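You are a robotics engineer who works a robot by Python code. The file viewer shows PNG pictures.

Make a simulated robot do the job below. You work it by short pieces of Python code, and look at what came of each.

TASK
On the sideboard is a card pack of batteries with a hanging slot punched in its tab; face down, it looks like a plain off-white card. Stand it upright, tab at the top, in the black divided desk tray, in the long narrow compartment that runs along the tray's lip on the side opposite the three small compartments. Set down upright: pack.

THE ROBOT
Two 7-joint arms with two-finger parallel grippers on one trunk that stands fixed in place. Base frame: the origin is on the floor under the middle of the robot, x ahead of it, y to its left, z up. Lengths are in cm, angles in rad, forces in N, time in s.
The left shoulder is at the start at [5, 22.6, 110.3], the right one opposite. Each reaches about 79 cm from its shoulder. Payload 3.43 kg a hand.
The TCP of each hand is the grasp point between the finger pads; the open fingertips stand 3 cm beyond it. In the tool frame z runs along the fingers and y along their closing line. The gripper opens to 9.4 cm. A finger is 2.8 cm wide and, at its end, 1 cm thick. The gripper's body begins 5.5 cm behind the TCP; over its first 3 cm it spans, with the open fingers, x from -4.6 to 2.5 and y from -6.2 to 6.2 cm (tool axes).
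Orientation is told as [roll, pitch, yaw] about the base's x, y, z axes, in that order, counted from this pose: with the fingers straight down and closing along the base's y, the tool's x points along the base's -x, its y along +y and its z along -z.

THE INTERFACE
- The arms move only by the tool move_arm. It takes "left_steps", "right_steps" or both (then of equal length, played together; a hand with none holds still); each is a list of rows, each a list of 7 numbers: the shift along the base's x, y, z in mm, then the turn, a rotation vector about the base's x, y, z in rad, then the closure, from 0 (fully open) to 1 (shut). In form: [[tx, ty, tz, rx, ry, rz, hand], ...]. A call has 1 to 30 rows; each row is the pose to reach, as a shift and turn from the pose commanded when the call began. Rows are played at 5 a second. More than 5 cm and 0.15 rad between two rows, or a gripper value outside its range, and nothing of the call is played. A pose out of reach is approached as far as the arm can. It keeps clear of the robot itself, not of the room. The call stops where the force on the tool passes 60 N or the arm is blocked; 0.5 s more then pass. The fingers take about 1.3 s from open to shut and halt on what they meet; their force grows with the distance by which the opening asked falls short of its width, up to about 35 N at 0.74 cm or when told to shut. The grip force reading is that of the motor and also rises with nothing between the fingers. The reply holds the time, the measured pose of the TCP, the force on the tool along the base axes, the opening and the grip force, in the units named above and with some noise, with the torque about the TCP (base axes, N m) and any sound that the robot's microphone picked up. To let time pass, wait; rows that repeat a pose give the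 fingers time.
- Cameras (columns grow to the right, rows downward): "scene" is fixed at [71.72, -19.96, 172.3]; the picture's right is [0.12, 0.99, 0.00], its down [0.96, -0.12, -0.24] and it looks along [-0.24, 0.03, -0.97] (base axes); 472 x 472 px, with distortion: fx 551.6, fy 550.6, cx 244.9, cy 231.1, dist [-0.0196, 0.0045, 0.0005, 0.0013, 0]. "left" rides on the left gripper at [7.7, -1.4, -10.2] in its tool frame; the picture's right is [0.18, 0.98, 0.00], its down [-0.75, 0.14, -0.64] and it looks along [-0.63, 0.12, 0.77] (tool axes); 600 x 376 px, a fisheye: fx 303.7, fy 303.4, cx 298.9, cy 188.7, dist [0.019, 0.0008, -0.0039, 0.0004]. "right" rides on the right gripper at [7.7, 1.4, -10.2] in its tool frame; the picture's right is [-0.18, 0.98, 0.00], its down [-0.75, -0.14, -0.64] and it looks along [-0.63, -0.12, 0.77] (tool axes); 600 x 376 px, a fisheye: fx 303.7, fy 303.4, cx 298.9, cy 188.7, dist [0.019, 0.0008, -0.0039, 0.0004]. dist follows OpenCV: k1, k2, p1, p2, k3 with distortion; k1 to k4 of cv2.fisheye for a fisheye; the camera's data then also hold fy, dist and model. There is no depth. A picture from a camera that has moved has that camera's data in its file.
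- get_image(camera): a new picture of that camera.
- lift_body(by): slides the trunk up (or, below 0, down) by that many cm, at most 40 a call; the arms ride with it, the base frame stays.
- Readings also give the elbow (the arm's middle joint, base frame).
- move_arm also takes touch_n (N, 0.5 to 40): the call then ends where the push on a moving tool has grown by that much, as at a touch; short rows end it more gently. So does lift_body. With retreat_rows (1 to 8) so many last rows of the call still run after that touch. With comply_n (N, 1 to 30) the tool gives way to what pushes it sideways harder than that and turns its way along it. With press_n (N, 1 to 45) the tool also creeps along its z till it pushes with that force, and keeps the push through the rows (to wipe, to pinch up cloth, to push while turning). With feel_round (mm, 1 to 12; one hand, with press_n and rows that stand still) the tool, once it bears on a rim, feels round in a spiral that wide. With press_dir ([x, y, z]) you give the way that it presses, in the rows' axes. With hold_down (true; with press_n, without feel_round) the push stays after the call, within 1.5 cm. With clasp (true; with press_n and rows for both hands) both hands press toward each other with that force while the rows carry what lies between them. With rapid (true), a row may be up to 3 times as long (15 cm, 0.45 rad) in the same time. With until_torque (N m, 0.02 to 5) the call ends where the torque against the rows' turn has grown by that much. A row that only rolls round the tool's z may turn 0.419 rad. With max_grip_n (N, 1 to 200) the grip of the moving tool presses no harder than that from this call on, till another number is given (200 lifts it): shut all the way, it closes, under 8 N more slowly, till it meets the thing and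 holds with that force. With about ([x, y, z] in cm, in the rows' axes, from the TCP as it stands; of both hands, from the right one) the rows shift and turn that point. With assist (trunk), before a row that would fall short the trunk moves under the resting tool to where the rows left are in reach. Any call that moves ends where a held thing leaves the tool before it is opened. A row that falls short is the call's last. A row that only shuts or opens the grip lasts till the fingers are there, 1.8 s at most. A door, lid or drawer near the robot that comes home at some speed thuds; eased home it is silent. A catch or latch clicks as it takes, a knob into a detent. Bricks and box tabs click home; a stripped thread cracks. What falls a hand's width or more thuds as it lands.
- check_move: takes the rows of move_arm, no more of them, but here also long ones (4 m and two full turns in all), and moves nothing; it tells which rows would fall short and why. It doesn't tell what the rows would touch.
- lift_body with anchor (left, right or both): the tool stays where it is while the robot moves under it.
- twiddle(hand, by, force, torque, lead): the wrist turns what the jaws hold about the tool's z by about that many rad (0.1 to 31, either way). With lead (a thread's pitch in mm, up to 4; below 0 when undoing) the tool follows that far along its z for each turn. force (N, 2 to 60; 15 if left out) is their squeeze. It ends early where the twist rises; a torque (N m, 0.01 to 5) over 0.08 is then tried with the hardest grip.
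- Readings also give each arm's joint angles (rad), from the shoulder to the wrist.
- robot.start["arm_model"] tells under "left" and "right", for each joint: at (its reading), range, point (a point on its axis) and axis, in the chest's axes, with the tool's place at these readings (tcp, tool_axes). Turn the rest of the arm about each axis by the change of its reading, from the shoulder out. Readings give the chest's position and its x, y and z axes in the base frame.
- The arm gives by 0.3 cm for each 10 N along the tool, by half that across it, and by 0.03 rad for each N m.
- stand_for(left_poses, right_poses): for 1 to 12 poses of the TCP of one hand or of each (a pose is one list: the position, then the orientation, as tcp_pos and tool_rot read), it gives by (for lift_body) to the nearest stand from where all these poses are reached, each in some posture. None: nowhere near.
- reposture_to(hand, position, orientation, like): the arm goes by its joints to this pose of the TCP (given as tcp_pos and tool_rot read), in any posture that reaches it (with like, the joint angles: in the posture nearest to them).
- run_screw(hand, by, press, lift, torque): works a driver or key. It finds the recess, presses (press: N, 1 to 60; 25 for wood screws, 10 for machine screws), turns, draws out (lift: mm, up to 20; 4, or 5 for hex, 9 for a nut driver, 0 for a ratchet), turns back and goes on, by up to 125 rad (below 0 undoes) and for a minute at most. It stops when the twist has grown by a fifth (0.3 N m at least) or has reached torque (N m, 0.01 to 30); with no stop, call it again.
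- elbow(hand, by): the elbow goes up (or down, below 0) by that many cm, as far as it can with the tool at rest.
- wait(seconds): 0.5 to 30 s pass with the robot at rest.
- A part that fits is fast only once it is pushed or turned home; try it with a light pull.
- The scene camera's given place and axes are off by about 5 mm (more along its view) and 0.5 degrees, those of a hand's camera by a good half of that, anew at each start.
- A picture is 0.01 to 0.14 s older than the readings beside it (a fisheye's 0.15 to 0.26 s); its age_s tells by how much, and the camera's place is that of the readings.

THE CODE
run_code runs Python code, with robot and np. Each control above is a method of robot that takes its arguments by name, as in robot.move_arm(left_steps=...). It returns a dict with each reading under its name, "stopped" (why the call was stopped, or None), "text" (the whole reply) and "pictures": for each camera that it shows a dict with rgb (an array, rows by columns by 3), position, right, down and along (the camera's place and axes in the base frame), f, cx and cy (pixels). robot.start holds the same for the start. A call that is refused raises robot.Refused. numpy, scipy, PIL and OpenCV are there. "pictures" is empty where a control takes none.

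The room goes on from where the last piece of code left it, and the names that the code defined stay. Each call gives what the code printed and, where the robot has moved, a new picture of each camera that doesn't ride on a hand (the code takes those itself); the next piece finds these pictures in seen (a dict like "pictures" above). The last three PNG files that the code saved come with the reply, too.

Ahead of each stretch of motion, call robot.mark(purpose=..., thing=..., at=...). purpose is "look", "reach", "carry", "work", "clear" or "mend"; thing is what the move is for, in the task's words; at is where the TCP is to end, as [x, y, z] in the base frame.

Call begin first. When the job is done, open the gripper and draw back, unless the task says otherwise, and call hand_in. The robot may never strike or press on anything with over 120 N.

Request:
begin()

```text
The code runs in /workdir/runs/start0.
clock: 0.0
left_tcp_pos: [40.82, 4.04, 104.94]
left_tool_rot: [0.0, 0.0, 0.001]
left_contact_force: [-0.1, -0.2, 0.3]
left_torque: [0.0, 0.01, 0.02]
left_opening: 9.4
left_gripper_force: 0.1
left_joint angles: [1.74, 0.356, -1.33, 1.693, 1.772, -1.843, 1.386]
left_elbow: [33.41, 31.62, 115.87]
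right_tcp_pos: [37.55, -38.95, 102.01]
right_tool_rot: [0.0, -0.001, -0.001]
right_contact_force: [0.3, 0.8, 0.5]
right_torque: [0.0, 0.0, -0.01]
right_opening: 9.4
right_gripper_force: 0.1
right_joint angles: [-0.218, 2.063, 0.257, 1.904, 2.03, -1.428, 0.419]
right_elbow: [10.09, -49.12, 124.32]
trunk travel left (down, up): [-13.0, 13.6]
chest position: [0.03, -0.08, 110.23]
chest axes: [[1.0, 0.0, 0.0], [0.0, 1.0, 0.0], [0.0, 0.0, 1.0]]
at 0 s; pictures: scene
```

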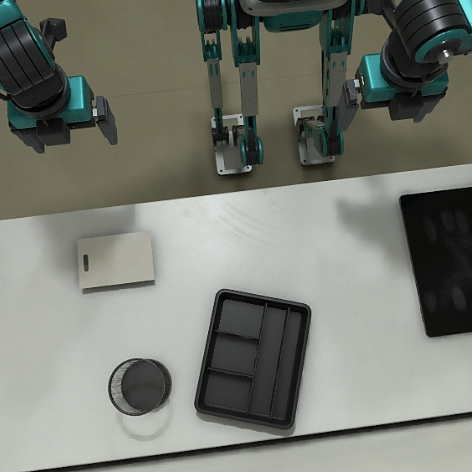

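```python
import cv2, json
from PIL import Image
print(robot.start.keys())
print(robot.start['text'])
print(robot.start['arm_model'])
P={}
for c in ['scene','left','right']:
    r=robot.get_image(camera=c)
    P[c]=r['pictures'][c]
    print({k:v for k,v in P[c].items() if k!='rgb'})
    im=Image.fromarray(P[c]['rgb'])
    im=im.resize((im.width*2,im.height*2),Image.LANCZOS)
    im.save(c+'0.png')
```

```text
dict_keys(['stopped', 'text', 'clock', 'left_tcp_pos', 'left_tool_rot', 'left_contact_force', 'left_torque', 'left_opening', 'left_gripper_force', 'left_joint angles', 'left_elbow', 'right_tcp_pos', 'right_tool_rot', 'right_contact_force', 'right_torque', 'right_opening', 'right_gripper_force', 'right_joint angles', 'right_elbow', 'trunk travel left (down, up)', 'chest position', 'chest axes', 'pictures', 'arm_model'])
clock: 0.0
left_tcp_pos: [40.82, 4.04, 104.94]
left_tool_rot: [0.0, 0.0, 0.001]
left_contact_force: [-0.1, -0.2, 0.3]
left_torque: [0.0, 0.01, 0.02]
left_opening: 9.4
left_gripper_force: 0.1
left_joint angles: [1.74, 0.356, -1.33, 1.693, 1.772, -1.843, 1.386]
left_elbow: [33.41, 31.62, 115.87]
right_tcp_pos: [37.55, -38.95, 102.01]
right_tool_rot: [0.0, -0.001, -0.001]
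right_contact_force: [0.3, 0.8, 0.5]
right_torque: [0.0, 0.0, -0.01]
right_opening: 9.4
right_gripper_force: 0.1
right_joint angles: [-0.218, 2.063, 0.257, 1.904, 2.03, -1.428, 0.419]
right_elbow: [10.09, -49.12, 124.32]
trunk travel left (down, up): [-13.0, 13.6]
chest position: [0.03, -0.08, 110.23]
chest axes: [[1.0, 0.0, 0.0], [0.0, 1.0, 0.0], [0.0, 0.0, 1.0]]
{'left': {'at': [1.74044, 0.35675, -1.33064, 1.69384, 1.77238, -1.84377, 1.38614], 'range': [[-1.15192, 2.96706], [-0.40143, 2.56563], [-2.56563, 2.56563], [0.03491, 2.51327], [-2.86234, 2.86234], [-2.00713, 2.00713], [-3.00197, 3.00197]], 'point': [[5.0, 16.12, 0.0], [5.0, 22.56, 0.0], [13.42, 25.74, 1.44], [33.65, 31.35, 5.39], [37.23, 22.92, 8.31], [40.8, 4.0, 13.71], [40.81, 4.0, 8.21]], 'axis': [[0.0, -1.0, 0.0], [-0.1688, 0.0, 0.9857], [-0.9236, -0.3492, -0.1582], [0.2458, -0.2229, -0.9433], [-0.1786, 0.9461, -0.2701], [-0.9826, -0.1855, 0.0], [-0.0001, 0.0004, 1.0]], 'slides': [False, False, False, False, False, False, False], 'tcp': [40.81, 4.0, -5.29], 'tool_axes': [[-1.0, -0.002, -0.0001], [-0.002, 1.0, -0.0004], [0.0001, -0.0004, -1.0]]}, 'right': {'at': [-0.21747, 2.06333, 0.25604, 1.90363, 2.02999, -1.42785, 0.41853], 'range': [[-1.15192, 2.96706], [-0.40143, 2.56563], [-2.56563, 2.56563], [0.03491, 2.51327], [-2.86234, 2.86234], [-2.00713, 2.00713], [-3.00197, 3.00197]], 'point': [[5.0, -16.12, 0.0], [5.0, -22.56, 0.0], [5.93, -30.59, 4.21], [10.09, -49.09, 14.04], [19.44, -46.91, 13.58], [37.53, -38.89, 10.74], [37.53, -38.89, 5.24]], 'axis': [[0.0, -1.0, 0.0], [-0.9764, 0.0, 0.2158], [0.102, -0.8812, 0.4616], [-0.0634, 0.4574, 0.887], [0.9049, 0.4011, -0.1422], [0.4053, -0.9142, 0.0006], [0.0005, -0.0004, -1.0]], 'slides': [False, False, False, False, False, False, False], 'tcp': [37.54, -38.89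, -8.26], 'tool_axes': [[-1.0, 0.0012, -0.0005], [0.0012, 1.0, -0.0004], [0.0005, -0.0004, -1.0]]}}
{'position': array([ 71.72, -19.96, 172.3 ]), 'right': array([0.1224, 0.9925, 0.    ]), 'down': array([ 0.9641, -0.1189, -0.2374]), 'along': array([-0.2356,  0.0291, -0.9714]), 'f': 551.6, 'cx': 244.9, 'cy': 231.1, 'fy': 550.6, 'dist': array([-0.0196,  0.0045,  0.0005,  0.0013,  0.    ]), 'model': 'radial', 'age_s': 0.028}
{'position': array([ 33.1 ,   2.49, 115.1 ]), 'right': array([-1.862e-01,  9.825e-01, -8.000e-04]), 'down': array([0.7532, 0.1433, 0.6419]), 'along': array([ 0.6308,  0.1189, -0.7668]), 'f': 303.7, 'cx': 298.9, 'cy': 188.7, 'fy': 303.4, 'dist': array([ 0.019 ,  0.0008, -0.0039,  0.0004]), 'model': 'fisheye', 'age_s': 0.228}
{'position': array([ 29.76, -37.38, 112.14]), 'right': array([ 1.860e-01,  9.826e-01, -6.000e-04]), 'down': array([ 0.7527, -0.1421,  0.6429]), 'along': array([ 0.6315, -0.1201, -0.766 ]), 'f': 303.7, 'cx': 298.9, 'cy': 188.7, 'fy': 303.4, 'dist': array([ 0.019 ,  0.0008, -0.0039,  0.0004]), 'model': 'fisheye', 'age_s': 0.215}
at 0 s; pictures: scene0.png, left0.png, right0.png
```

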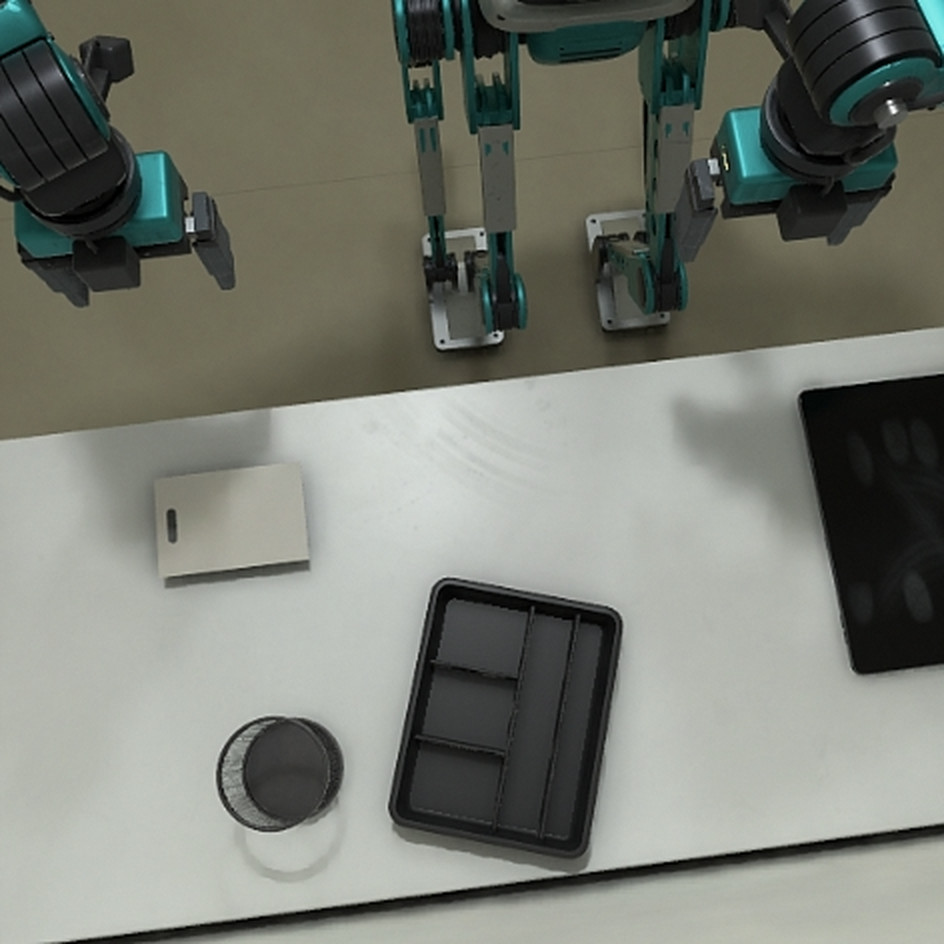

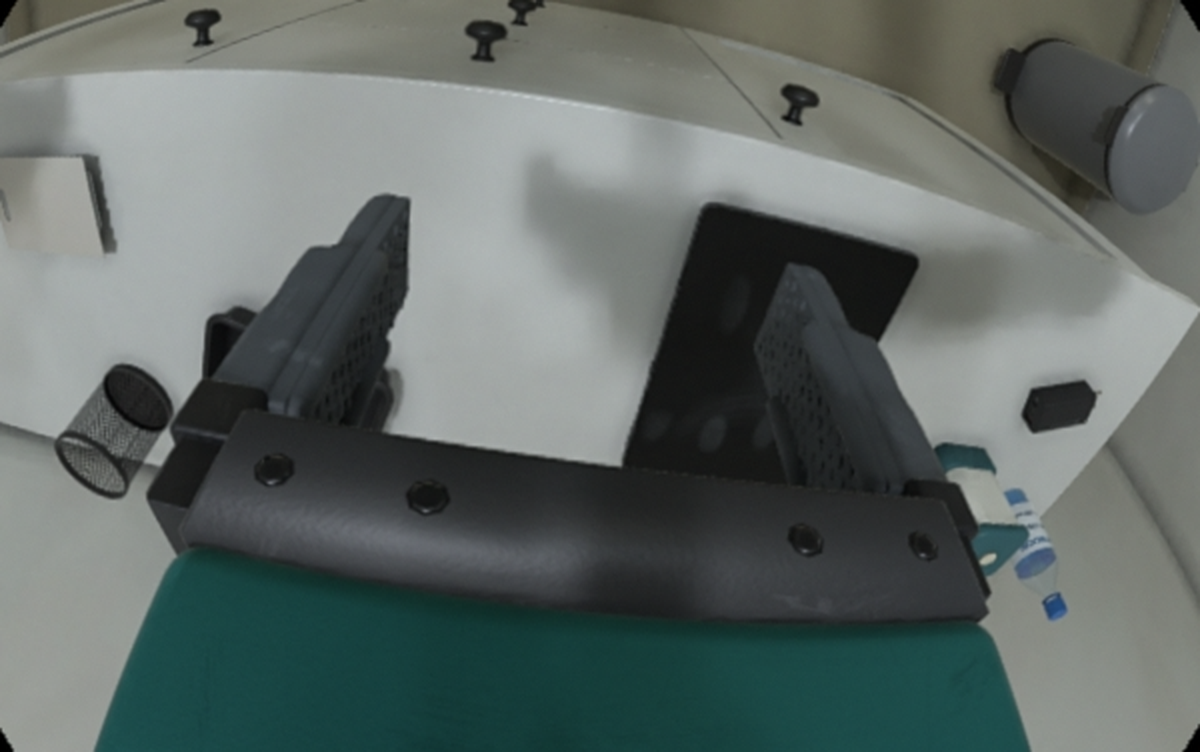

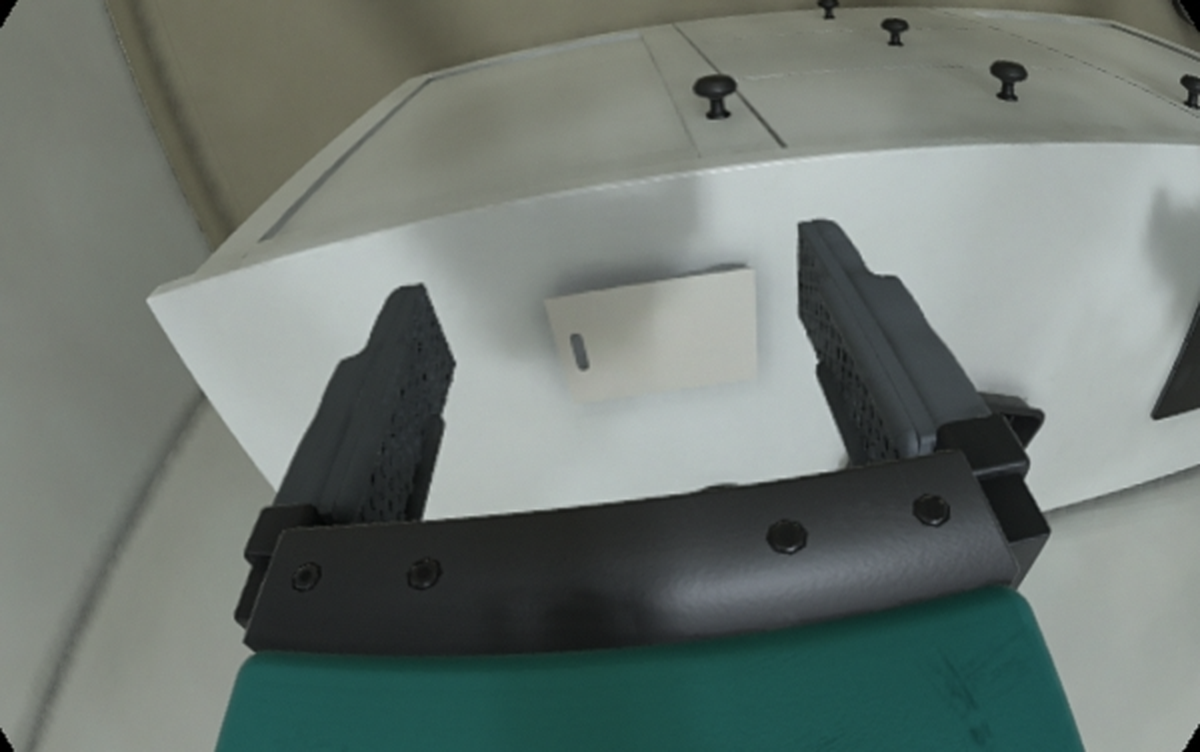

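```python
def crop(p,x0,y0,x1,y1,s,name,gamma=1.0,grid=True):
    a=p['rgb'] if isinstance(p,dict) else p
    a=a[y0:y1,x0:x1].astype(np.float32)
    a=(255*(a/255)**gamma).clip(0,255).astype(np.uint8)
    a=cv2.resize(a,None,fx=s,fy=s,interpolation=cv2.INTER_CUBIC)
    if grid:
        for x in range((x0//10+1)*10,x1,10):
            X=int((x-x0+0.5)*s); cv2.line(a,(X,0),(X,8),(255,0,0),1); cv2.putText(a,str(x),(X-12,20),0,0.35,(255,0,0),1)
        for y in range((y0//10+1)*10,y1,10):
            Y=int((y-y0+0.5)*s); cv2.line(a,(0,Y),(8,Y),(255,0,0),1); cv2.putText(a,str(y),(10,Y+4),0,0.35,(255,0,0),1)
    Image.fromarray(a).save(name)
def avg(c,n=8):
    ps=[robot.get_image(camera=c)['pictures'][c] for i in range(n)]
    p=dict(ps[-1]); p['rgb']=np.mean([q['rgb'].astype(np.float32) for q in ps],0).round().astype(np.uint8)
    for k in ['position','right','down','along']: p[k]=np.mean([q[k] for q in ps],0)
    return p
A={c:avg(c,6) for c in ['scene','left','right']}
crop(A['scene'],65,215,170,305,9,'a.png')
crop(A['left'],0,60,80,140,10,'b.png')
crop(A['right'],260,115,395,215,8,'c.png')
print(robot.get_image(camera='scene')['text'])
```

```text
taken
at 0 s; pictures: a.png, b.png, c.png
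```

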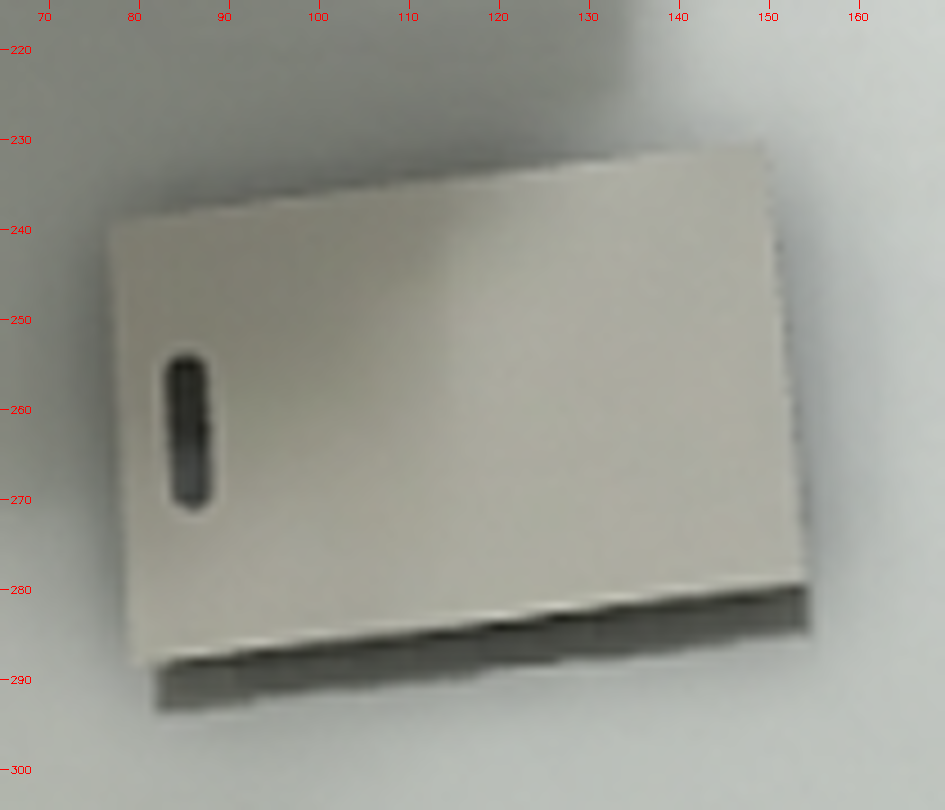

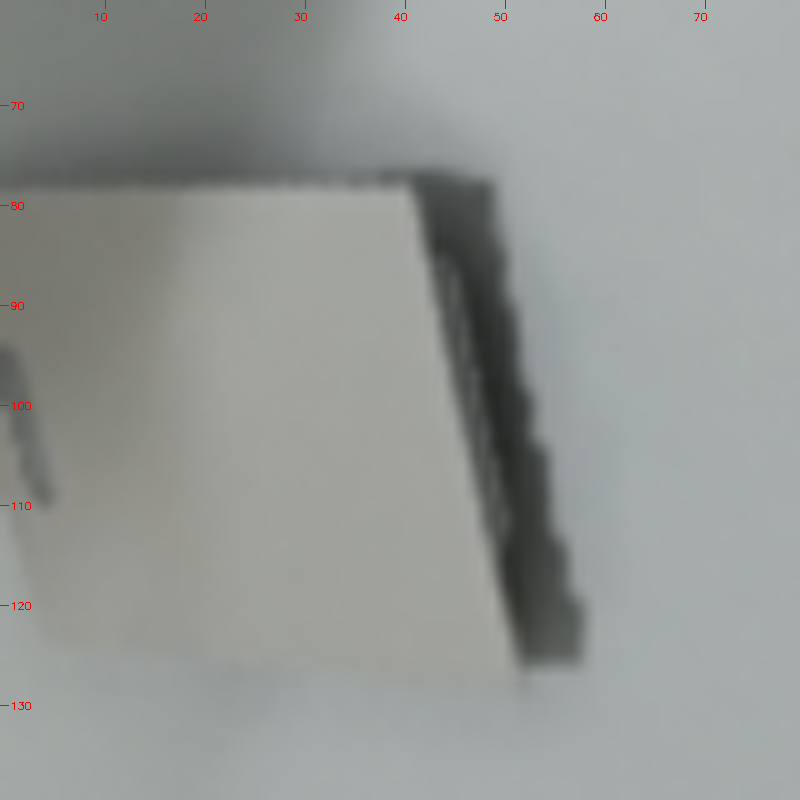

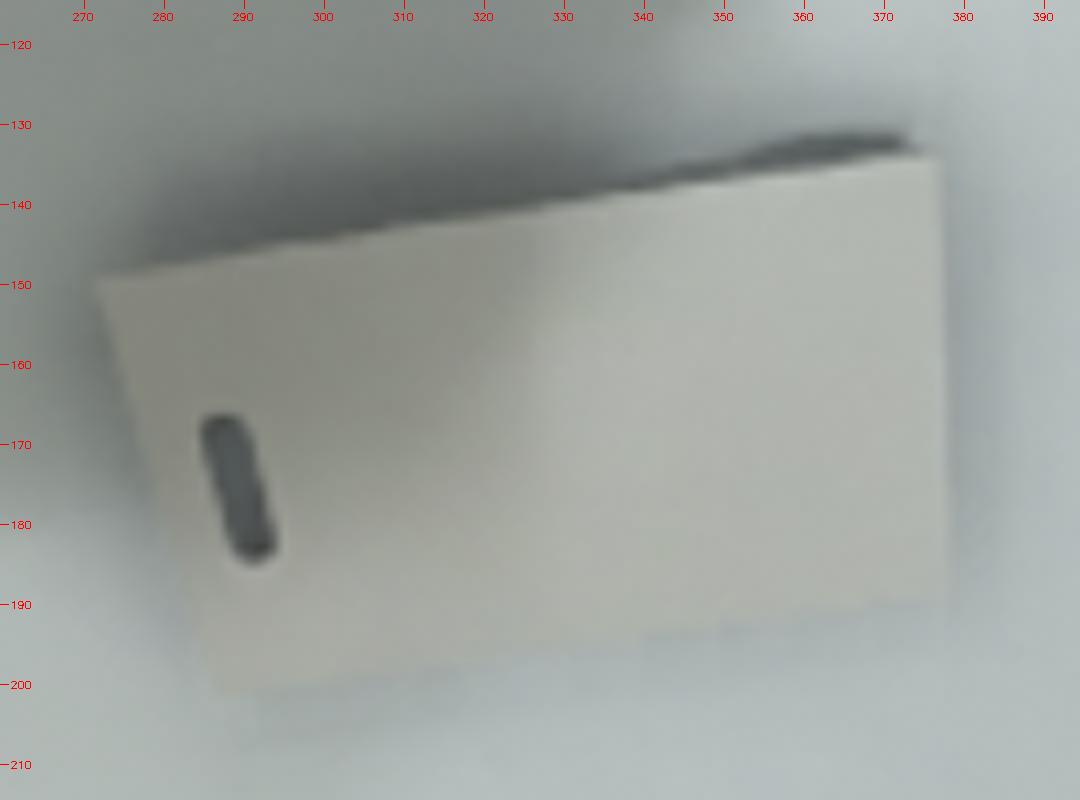

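```python
def K_(p): return np.array([[p['f'],0,p['cx']],[0,p['fy'],p['cy']],[0,0,1.]])
def Rc(p): 
    M=np.array([p['right'],p['down'],p['along']]).T
    u,s,vt=np.linalg.svd(M); return u@vt
def ray(p,uv):
    pt=np.array([[uv]],dtype=np.float64)
    if p['model']=='fisheye': n=cv2.fisheye.undistortPoints(pt,K_(p),np.array(p['dist'],float))[0,0]
    else: n=cv2.undistortPoints(pt,K_(p),np.array(p['dist'],float))[0,0]
    d=Rc(p)@np.array([n[0],n[1],1.]); return np.array(p['position'],float),d/np.linalg.norm(d)
def proj(p,X):
    X=np.atleast_2d(np.array(X,float)); c=(X-p['position'])@Rc(p)
    if p['model']=='fisheye':
        r=np.hypot(c[:,0],c[:,1]); th=np.arctan2(r,c[:,2]); k=p['dist']
        td=th*(1+k[0]*th**2+k[1]*th**4+k[2]*th**6+k[3]*th**8)
        return np.c_[p['cx']+p['f']*td*c[:,0]/r,p['cy']+p['fy']*td*c[:,1]/r]
    return cv2.projectPoints(c,np.zeros(3),np.zeros(3),K_(p),np.array(p['dist'],float))[0][:,0]
def onz(p,uv,z):
    o,d=ray(p,uv); return o+d*(z-o[2])/d[2]
def tri(obs):
    M=np.zeros((3,3));b=np.zeros(3); rs=[ray(p,uv) for p,uv in obs]
    for o,d in rs:
        Q=np.eye(3)-np.outer(d,d); M+=Q; b+=Q@o
    X=np.linalg.solve(M,b)
    return X,[round(float(np.linalg.norm(np.cross(X-o,d))),2) for o,d in rs]
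np.set_printoptions(precision=2,suppress=True)
S,L,R=A['scene'],A['left'],A['right']
pts={'near_tab':[(S,(76.5,239.3)),(R,(271.3,149.3))],
'near_bot':[(S,(149.7,230.5)),(R,(377,134)),(L,(40.7,78.3))],
'far_bot':[(S,(154.3,279.2)),(R,(378.3,189)),(L,(52.3,129.5))],
'far_tab':[(S,(79.3,288.3)),(R,(286.3,201.5)),(L,(4,123.5))],
'slot_n':[(S,(85,253.7)),(R,(287,166)),(L,(0,94))],
'slot_f':[(S,(86,271.3)),(R,(291.7,185)),(L,(4.3,110.5))]}
for k,v in pts.items():
    print(k,*tri(v), tri(v[:2])[0], tri(v[1:])[0] if len(v)>2 else '')
crop(S,185,280,320,440,6,'a.png',gamma=0.5)
crop(L,80,130,220,230,7,'b.png',gamma=0.5)
crop(R,460,180,560,250,8,'c.png',gamma=0.5)
```

```text
near_tab [ 47.89 -44.74  82.51] [0.67, 0.67] [ 47.89 -44.74  82.51] 
near_bot [ 47.79 -32.3   81.89] [0.9, 0.7, 0.57] [ 47.79 -32.46  83.  ] [ 47.72 -31.68  82.02]
far_bot [ 56.23 -32.29  81.91] [0.83, 0.59, 0.54] [ 56.1  -32.45  82.81] [ 56.22 -31.76  81.94]
far_tab [ 56.24 -44.78  81.73] [0.81, 0.7, 0.51] [ 56.21 -44.72  82.54] [ 56.02 -44.09  81.97]
slot_n [ 50.54 -43.49  81.7 ] [0.86, 0.71, 0.49] [ 50.53 -43.43  82.61] [ 50.41 -42.79  81.91]
slot_f [ 53.57 -43.49  81.75] [0.84, 0.68, 0.49] [ 53.52 -43.44  82.62] [ 53.43 -42.82  81.94]
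at 0 s; pictures: a.png, b.png, c.png
```

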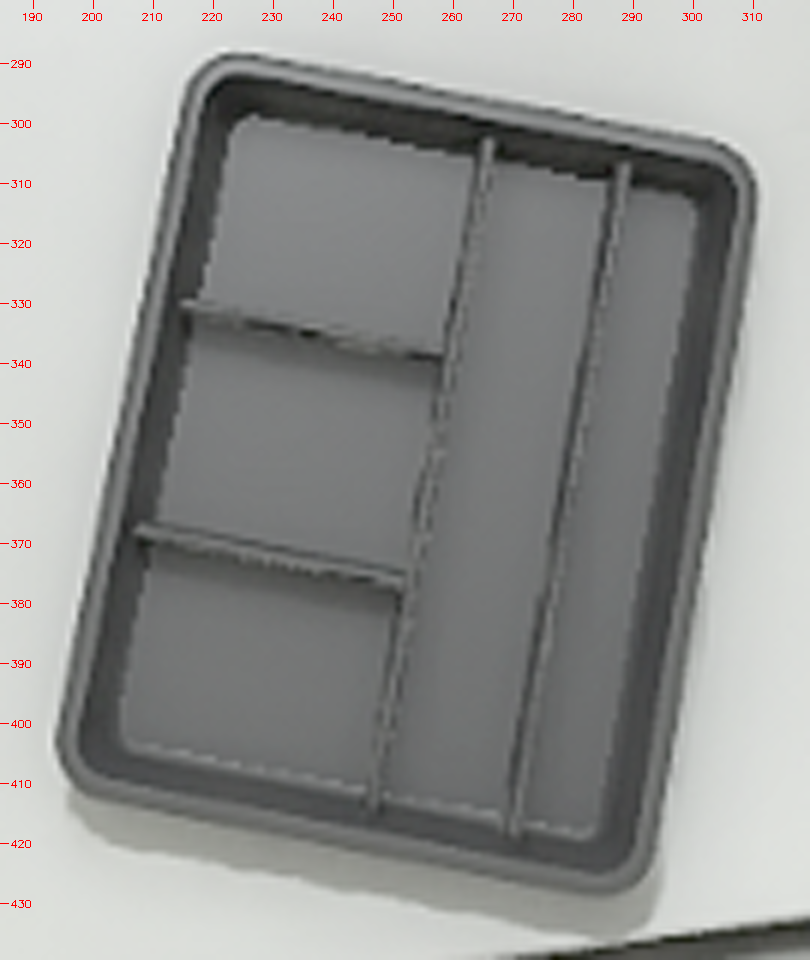

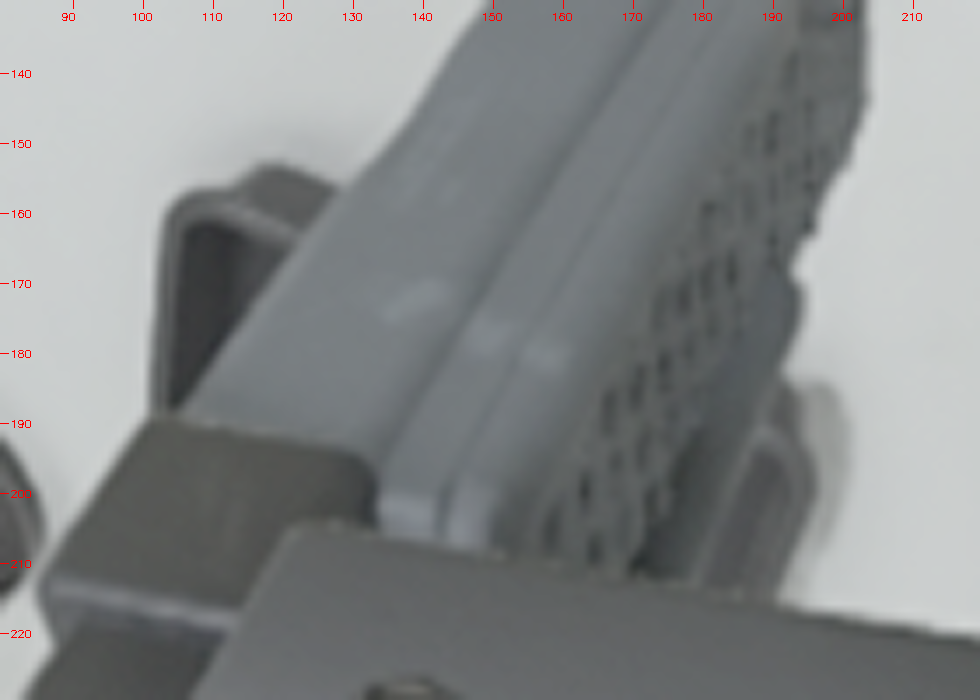

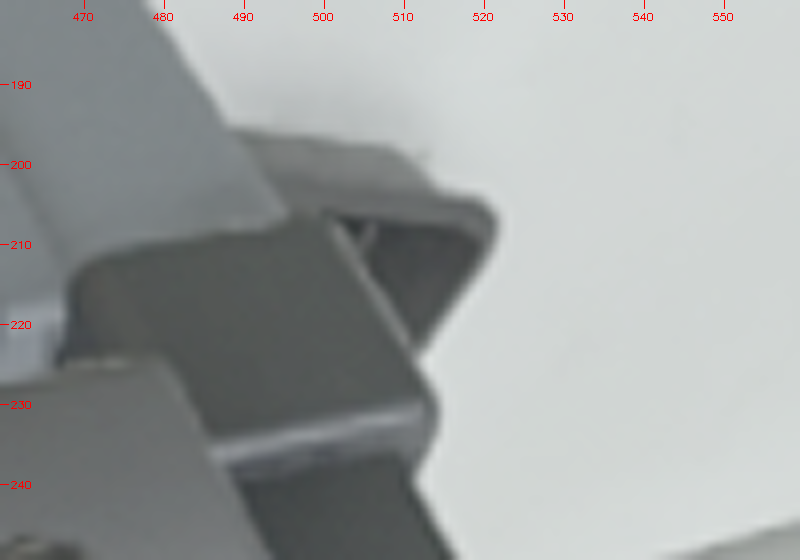

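```python
from scipy.spatial.transform import Rotation as Rot
from scipy.optimize import least_squares
for z in (80.5,83,85):
    print(z,[onz(S,uv,z) for uv in [(288.5,307),(270,419),(301,312),(284,419),(304,309)]])
print('table front', [onz(S,uv,80.3) for uv in [(0,220),(236,191),(471,163.5)]])
print('table back', [onz(S,uv,80.3) for uv in [(30,470),(260,438),(471,411)]])
AM=robot.start['arm_model']
def fk(hand,q,full=False):
    m=AM[hand]; Rm=np.eye(3); t=np.zeros(3); ps=[]
    for i in range(7):
        ax=np.array(m['axis'][i],float); ax/=np.linalg.norm(ax); p=np.array(m['point'][i],float)
        ps.append(Rm@p+t)
        Ri=Rot.from_rotvec(ax*(q[i]-m['at'][i])).as_matrix()
        t=Rm@(p-Ri@p)+t; Rm=Rm@Ri
    pos=Rm@np.array(m['tcp'])+t; Rt=Rm@np.array(m['tool_axes']).T
    return (pos,Rt,np.array(ps)) if full else (pos,Rt)
for e in (0.035,0.1,0.2,0.3,0.4,0.5,0.6,0.8):
    q=list(AM['right']['at']); q[3]=e
    pos,Rt,ps=fk('right',q,True); print(e,np.linalg.norm(ps[5]-ps[1]))
crop(S,0,60,130,170,8,'a.png',gamma=0.7)
crop(S,325,40,460,145,8,'b.png',gamma=0.7)
crop(S,95,345,185,445,9,'c.png',gamma=0.7)
```

```text
80.5 [array([ 63.22, -11.63,  80.5 ]), array([ 80.4 , -17.04,  80.5 ]), array([64.29, -9.69, 80.5 ]), array([ 80.67, -14.84,  80.5 ]), array([63.86, -9.13, 80.5 ])]
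83 [array([ 63.45, -11.86,  83.  ]), array([ 80.16, -17.12,  83.  ]), array([64.49, -9.97, 83.  ]), array([ 80.43, -14.97,  83.  ]), array([64.07, -9.42, 83.  ])]
85 [array([ 63.63, -12.04,  85.  ]), array([ 79.97, -17.18,  85.  ]), array([ 64.65, -10.2 ,  85.  ]), array([ 80.23, -15.09,  85.  ]), array([64.24, -9.66, 85.  ])]
table front [array([ 42.23, -59.13,  80.3 ]), array([ 42.04, -17.87,  80.3 ]), array([42.03, 24.11, 80.3 ])]
table back [array([ 83.47, -55.27,  80.3 ]), array([ 83.06, -18.98,  80.3 ]), array([83.18, 14.94, 80.3 ])]
0.035 59.831241340470086
0.1 59.89582296703166
0.2 59.871685258572896
0.3 59.69794006681621
0.4 59.3750220199296
0.5 58.903738917036364
0.6 58.28526972816711
0.8 56.613326413144435
at 0 s; pictures: a.png, b.png, c.png
```

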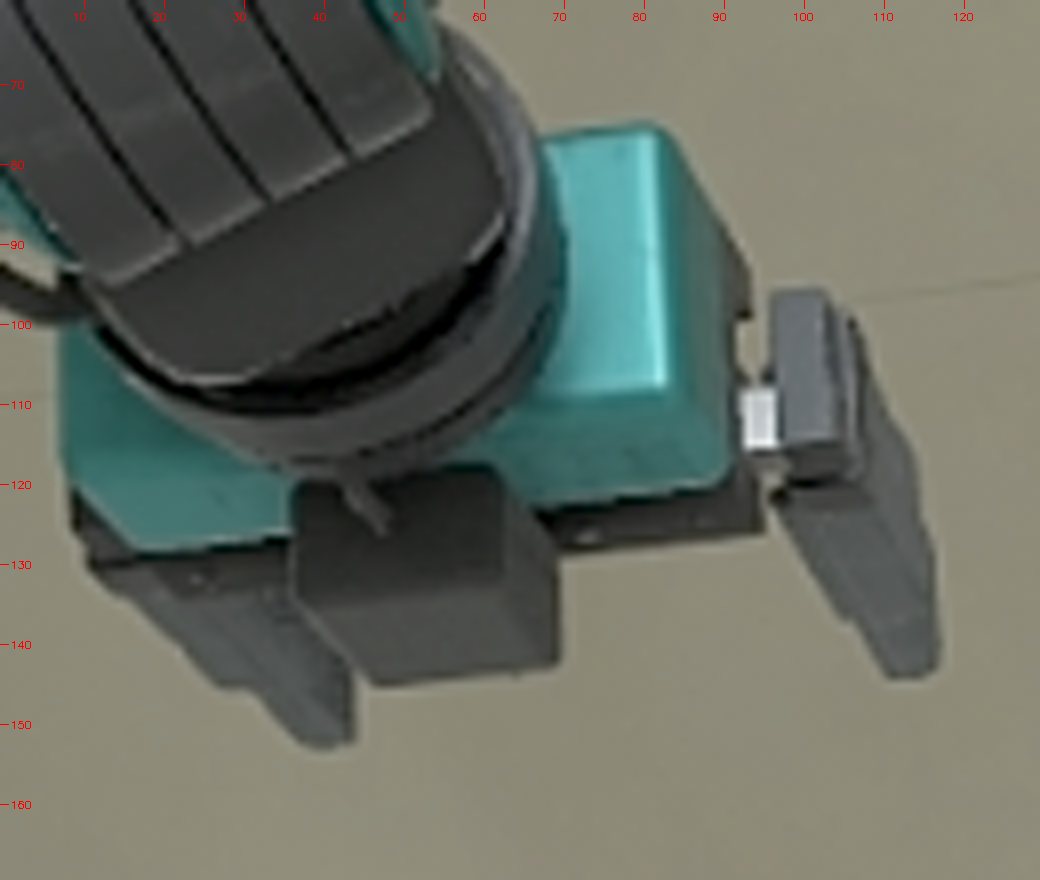

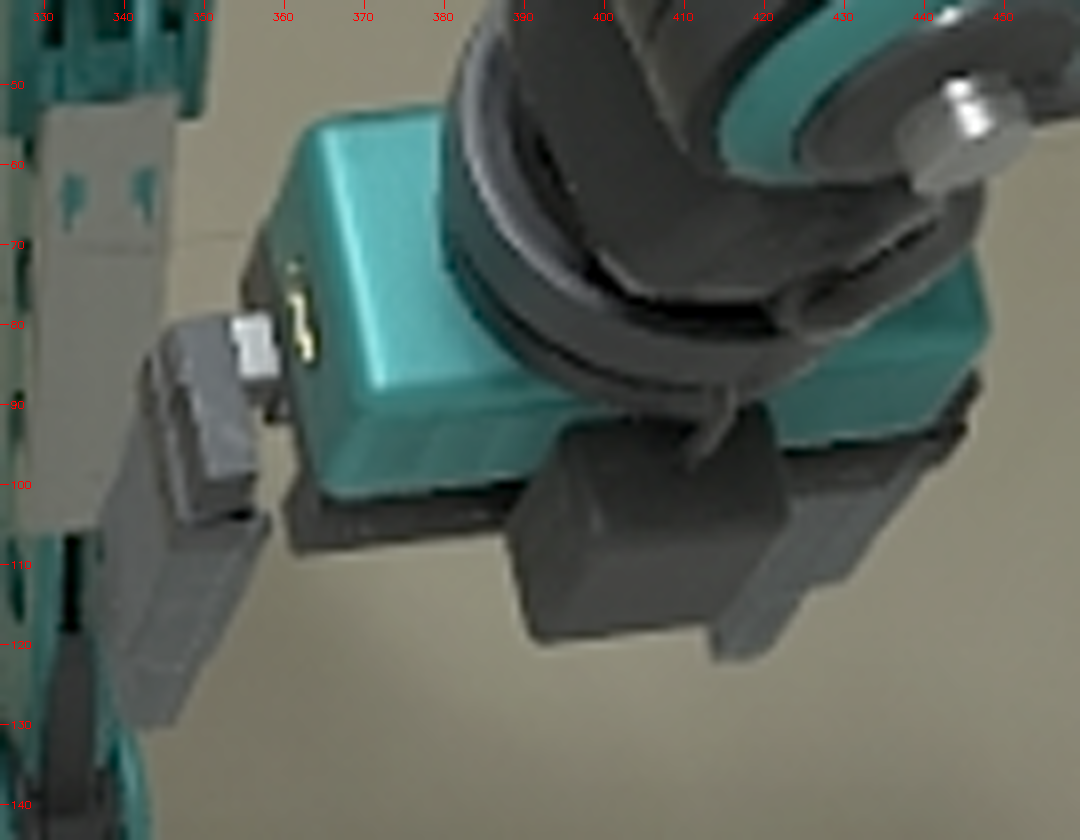

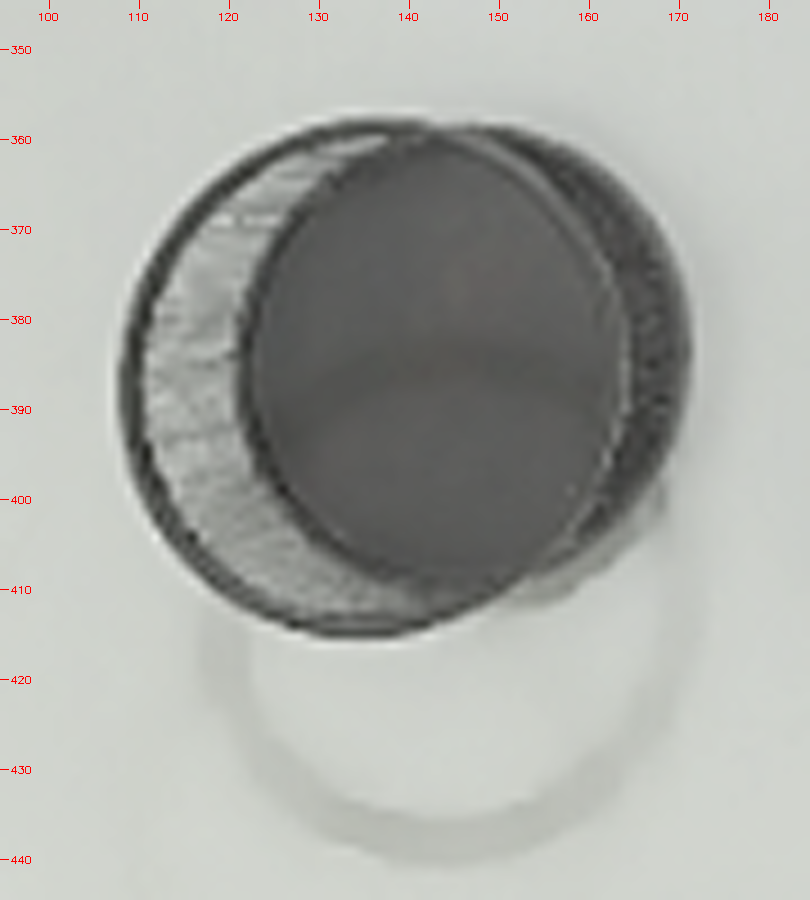

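```python
R0=np.array([[-1,0,0],[0,1,0],[0,0,-1.]]).T
def rpy2R(r): return Rot.from_euler('xyz',r).as_matrix()@R0
def R2rpy(M): return Rot.from_matrix(M@R0.T).as_euler('xyz')
def Rz(t): return Rot.from_rotvec([0,0,t]).as_matrix()
def Rgrasp(a,yaw=0):
    x=np.array([0,-np.cos(a),-np.sin(a)]); z=np.array([0,np.sin(a),-np.cos(a)])
    return Rz(yaw)@np.array([x,np.cross(z,x),z]).T
def Rplace(a,yaw):
    x=np.array([0,np.sin(a),np.cos(a)]); z=np.array([0,np.cos(a),-np.sin(a)])
    return Rz(yaw)@np.array([x,np.cross(z,x),z]).T
tyaw=np.arctan2(-17.12+11.86,80.16-63.45); print(np.degrees(tyaw))
for ad in (20,25,30,35,40,45):
    a=np.radians(ad)
    g=list(np.r_[52,-39.8,83.7,R2rpy(Rgrasp(a))])
    p=np.array([68.8,-12.2,88.5])-2.4*Rz(tyaw)[:,1]
    pl=list(np.r_[p,R2rpy(Rplace(a,tyaw))]); pl2=list(np.r_[p+[0,0,6],R2rpy(Rplace(a,tyaw))])
    r=robot.stand_for(right_poses=[[float(v) for v in q] for q in (g,pl,pl2)])
    print(ad,np.array(g[3:]),np.array(pl),r['text'])
crop(R,125,130,245,275,6,'a.png',gamma=0.6)
crop(R,385,95,515,245,6,'b.png',gamma=0.6)
```

```text
-17.473041101677083
20 [ 0.   -0.35  1.57] [ 68.08 -14.49  88.5    0.     1.22  -1.88] by: None
25 [ 0.   -0.44  1.57] [ 68.08 -14.49  88.5    0.     1.13  -1.88] by: None
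30 [ 0.   -0.52  1.57] [ 68.08 -14.49  88.5    0.     1.05  -1.88] by: None
35 [ 0.   -0.61  1.57] [ 68.08 -14.49  88.5    0.     0.96  -1.88] by: None
40 [ 0.   -0.7   1.57] [ 68.08 -14.49  88.5    0.     0.87  -1.88] by: None
45 [ 0.   -0.79  1.57] [ 68.08 -14.49  88.5    0.     0.79  -1.88] by: None
at 0 s; pictures: scene, a.png, b.png
```

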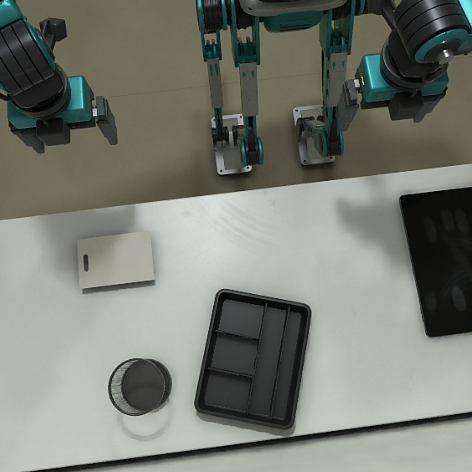

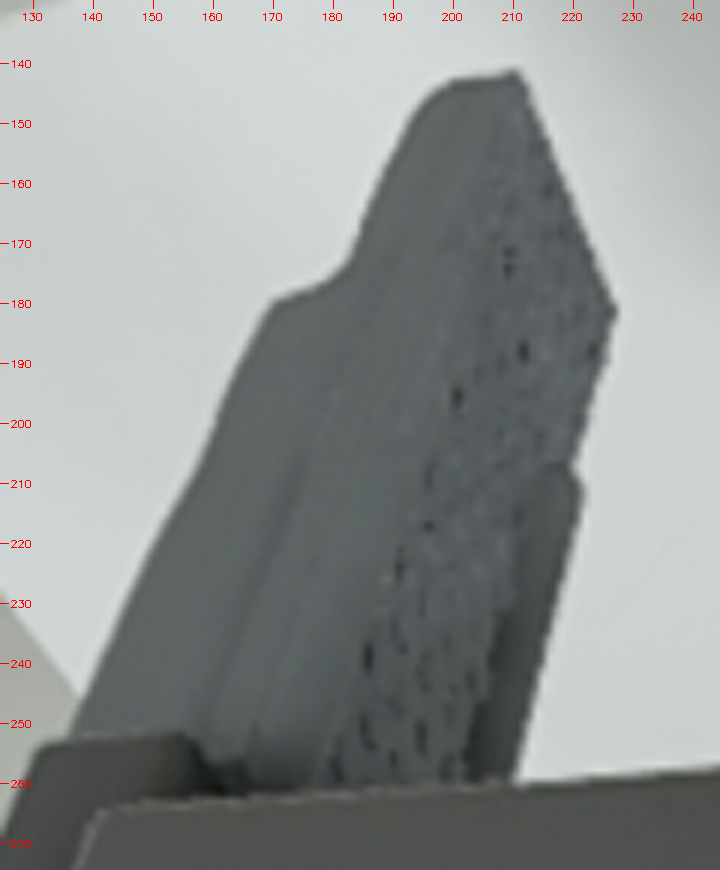

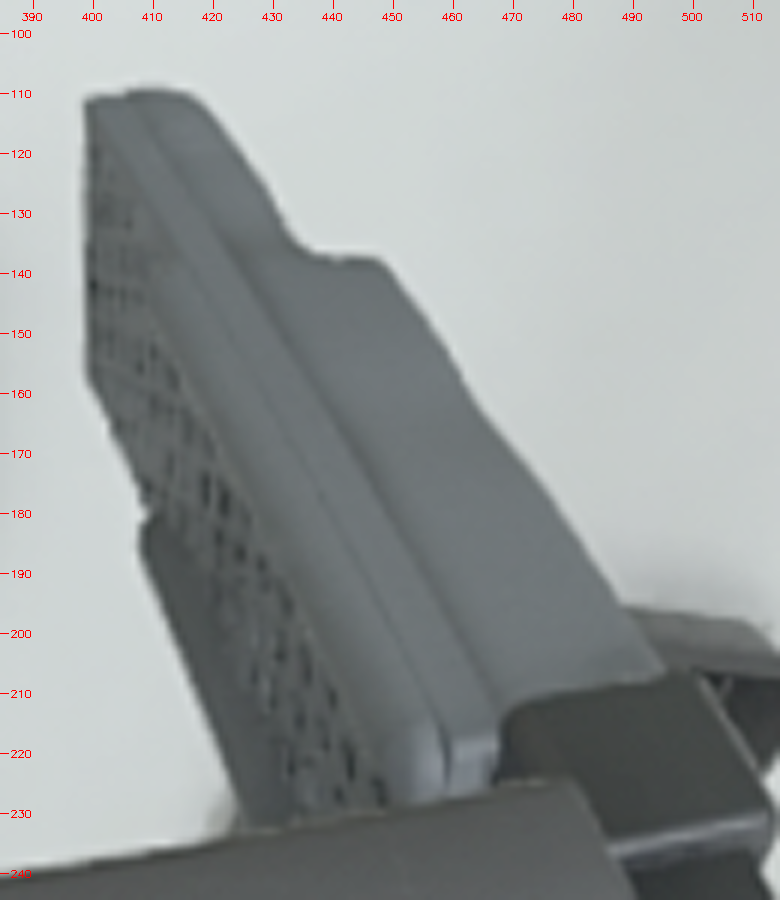

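```python
def sf(poses,hand='right'):
    r=robot.stand_for(**{hand+'_poses':[[float(v) for v in np.r_[p,R2rpy(M)]] for p,M in poses]})
    return r['text']
def ik(hand,p,M,q0,chest=(0,0,110.23),w=0.02):
    rg=np.array(AM[hand]['range']); q0=np.clip(q0,rg[:,0]+1e-3,rg[:,1]-1e-3)
    def f(q):
        pos,Rt=fk(hand,q)
        return np.r_[pos+chest-p,20*Rot.from_matrix(Rt@M.T).as_rotvec(),w*(q-q0)]
    s=least_squares(f,q0,bounds=(rg[:,0],rg[:,1]))
    return s.x,np.linalg.norm(s.fun[:6])
rng=np.random.default_rng(0)
for ad in (10,20,30,40):
    a=np.radians(ad)
    p=np.array([68.8,-12.2,88.5])-2.4*Rz(tyaw)[:,1]
    print(ad,'grasp',sf([(np.array([52,-39.8,83.7]),Rgrasp(a))]),'place',sf([(p,Rplace(a,tyaw))]),'above',sf([(p+[0,0,6],Rplace(a,tyaw))]),
      [ (dx,sf([(p+[-dx,0,0],Rplace(a,tyaw))])) for dx in (0.5,1,2,3,5)])
    for nm,pp,M in (('g',np.array([52,-39.8,83.7]),Rgrasp(a)),('p',p,Rplace(a,tyaw))):
        for k in range(4):
            q0=np.array([1.2,0.5,rng.uniform(-1,1),0.8,rng.uniform(-2.8,2.8),rng.uniform(-2,2),rng.uniform(-3,3)])
            print('  ',nm,*ik('right',pp,M,q0,chest=(0,0,99)))
```

```text
10 grasp by: -10.0 place by: None above by: None [(0.5, 'by: None'), (1, 'by: None'), (2, 'by: None'), (3, 'by: -10.0'), (5, 'by: -10.0')]
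   g [ 1.4  -0.13  1.16  1.21 -1.16 -2.01 -2.53] 2.771764236913472e-05
   g [ 1.4  -0.13  1.16  1.21  1.98  2.01  0.61] 4.952089543038643e-05
   g [-0.85  2.54  0.15  1.21  2.77 -1.13 -1.75] 0.00011633647921634592
   g [ 1.09  0.81 -0.53  1.21 -1.98  2.01  1.74] 0.00014192437511862773
   p [ 1.34 -0.07  1.15  0.53  0.29 -1.67  1.55] 6.778240098826151e-05
   p [ 1.2   0.26 -0.33  0.53 -1.37  1.36 -1.4 ] 0.00016921776479141733
   p [ 1.23  0.01  0.64  0.53  0.8  -1.6   1.67] 7.182306808977672e-05
   p [ 1.31  0.39 -1.03  0.53 -0.69  1.2  -1.5 ] 8.011621797272062e-05
20 grasp by: -10.0 place by: None above by: None [(0.5, 'by: None'), (1, 'by: None'), (2, 'by: -10.0'), (3, 'by: -10.0'), (5, 'by: -10.0')]
   g [ 1.31  0.97 -1.02  1.12  1.64 -1.76 -1.42] 3.480775364200072e-05
   g [ 1.52 -0.07  1.38  1.12  1.89  2.01  0.59] 5.427553503076135e-05
   g [ 1.16  0.89 -0.71  1.12 -1.69  1.88  1.72] 8.229404210833208e-05
   g [ 1.22  0.93 -0.83  1.12  1.53 -1.84 -1.41] 6.11983716057373e-05
   p [ 1.68  0.37 -2.26  0.56  0.34  1.13 -1.68] 3.882361058436095e-05
   p [ 1.25  0.04  0.44  0.56 -2.33  1.6  -1.37] 6.10046314969063e-05
   p [ 1.61  0.41 -1.96  0.56  0.03  1.12 -1.59] 0.00015508040980381286
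   p [ 1.67  0.38 -2.2   0.56 -2.86 -1.13  1.48] 6.778083652185895e-05
30 grasp by: -10.0 place by: None above by: None [(0.5, 'by: None'), (1, 'by: None'), (2, 'by: -10.0'), (3, 'by: -10.0'), (5, 'by: -10.0')]
   g [ 1.86 -0.08  1.94  1.52 -1.57 -1.7   3.  ] 10.555094404907784
   g [ 1.08  0.82 -0.47  1.02 -1.71  1.96  1.66] 3.344649547360655e-05
   g [ 1.28  0.96 -0.97  1.02  1.77 -1.77 -1.49] 5.897615170423879e-05
   g [1.56 0.5  0.75 0.03 2.86 1.98 1.12] 4.2721346061201695
   p [ 1.34 -0.03  0.63  0.55  0.42 -1.66  1.76] 4.6197107335217244e-05
   p [ 1.32  0.28 -0.55  0.55  1.59 -1.4   1.92] 0.0001117682134347016
   p [ 1.38  0.34 -0.86  0.55  1.89 -1.32  1.91] 0.00017942952374085352
   p [ 1.46  0.38 -1.22  0.55  2.23 -1.23  1.86] 0.00021174586419547237
40 grasp by: -10.0 place by: None above by: None [(0.5, 'by: None'), (1, 'by: None'), (2, 'by: None'), (3, 'by: -10.0'), (5, 'by: -10.0')]
   g [1.69 0.13 1.84 0.91 1.69 2.01 0.63] 0.00011977241452266458
   g [ 1.07  0.8  -0.4   0.91 -1.62  1.98  1.61] 3.4702242753642526e-05
   g [ 1.43  1.   -1.32  0.91 -1.02  1.68  1.53] 7.148398817990354e-05
   g [ 1.34  0.98 -1.13  0.91  2.02 -1.73 -1.59] 4.7570485399944347e-05
   p [ 1.37  0.05  0.2   0.48 -2.48  1.62 -1.26] 7.281757847965391e-05
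   p [ 1.4  -0.03  0.57  0.48 -2.85  1.67 -1.35] 3.3793863402234805e-05
   p [ 1.47  0.3  -0.97  0.48 -1.33  1.37 -1.18] 0.00011979938181864164
   p [ 1.41  0.24 -0.65  0.48 -1.64  1.44 -1.17] 2.8390509792082068e-05
at 0 s; pictures: scene
```

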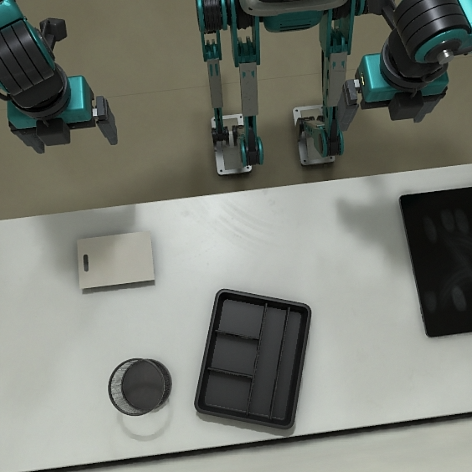

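```python
st=robot.start
p0=np.array(st['right_tcp_pos']); M0=rpy2R(st['right_tool_rot'])
sh=np.array([5.03,-22.64,110.23])
for d in (56,57,57.5,58,58.5,59,59.5,60,62):
    M=rpy2R([0,-0.8,0])
    w=sh+np.array([d,0,0]); p=w+19*M[:,2]
    row=list(np.r_[(p-p0)*10,Rot.from_matrix(M@M0.T).as_rotvec(),0])
    r=robot.check_move(right_steps=[[float(v) for v in row]])
    print(d,r['text'],'|',sf([(p,M)]))
print(r.keys())
```

```text
56 right hand would fall short: row 1 (row 1: joint 1, 2 at its end (1 is at the shoulder); short by 8.4 cm and 0.157 rad; another posture of the arm reaches the last pose; with assist the robot looks for a place from which the rows are in reach) | by: 0.0
57 right hand would fall short: row 1 (row 1: joint 1, 2 at its end (1 is at the shoulder); short by 9.5 cm and 0.175 rad; another posture of the arm reaches the last pose; with assist the robot looks for a place from which the rows are in reach) | by: None
57.5 right hand would fall short: row 1 (row 1: joint 1, 2 at its end (1 is at the shoulder); short by 9.9 cm and 0.175 rad; another posture of the arm reaches the last pose; with assist the robot looks for a place from which the rows are in reach) | by: None
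58 right hand would fall short: row 1 (row 1: joint 1, 2 at its end (1 is at the shoulder); short by 10.4 cm and 0.192 rad; another posture of the arm reaches the last pose; with assist the robot looks for a place from which the rows are in reach) | by: None
58.5 right hand would fall short: row 1 (row 1: joint 1, 2 at its end (1 is at the shoulder); short by 11.0 cm and 0.192 rad; another posture of the arm reaches the last pose; with assist the robot looks for a place from which the rows are in reach) | by: None
59 right hand would fall short: row 1 (row 1: joint 1, 2 at its end (1 is at the shoulder); short by 11.5 cm and 0.209 rad; another posture of the arm reaches the last pose; with assist the robot looks for a place from which the rows are in reach) | by: None
59.5 right hand would fall short: row 1 (row 1: joint 1, 2 at its end (1 is at the shoulder); short by 12.1 cm and 0.209 rad; another posture of the arm reaches the last pose; with assist the robot looks for a place from which the rows are in reach) | by: None
60 right hand would fall short: row 1 (row 1: joint 1, 2 at its end (1 is at the shoulder); short by 12.6 cm and 0.209 rad; another posture of the arm reaches the last pose; with assist the robot looks for a place from which the rows are in reach) | by: None
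62 right hand would fall short: row 1 (row 1: joint 1, 2 at its end (1 is at the shoulder); short by 14.9 cm and 0.262 rad; no clear posture reaches the last pose from here; with assist the robot looks for a place from which the rows are in reach) | by: None
dict_keys(['stopped', 'text', 'right hand would fall short', 'pictures'])
at 0 s; pictures: scene
```

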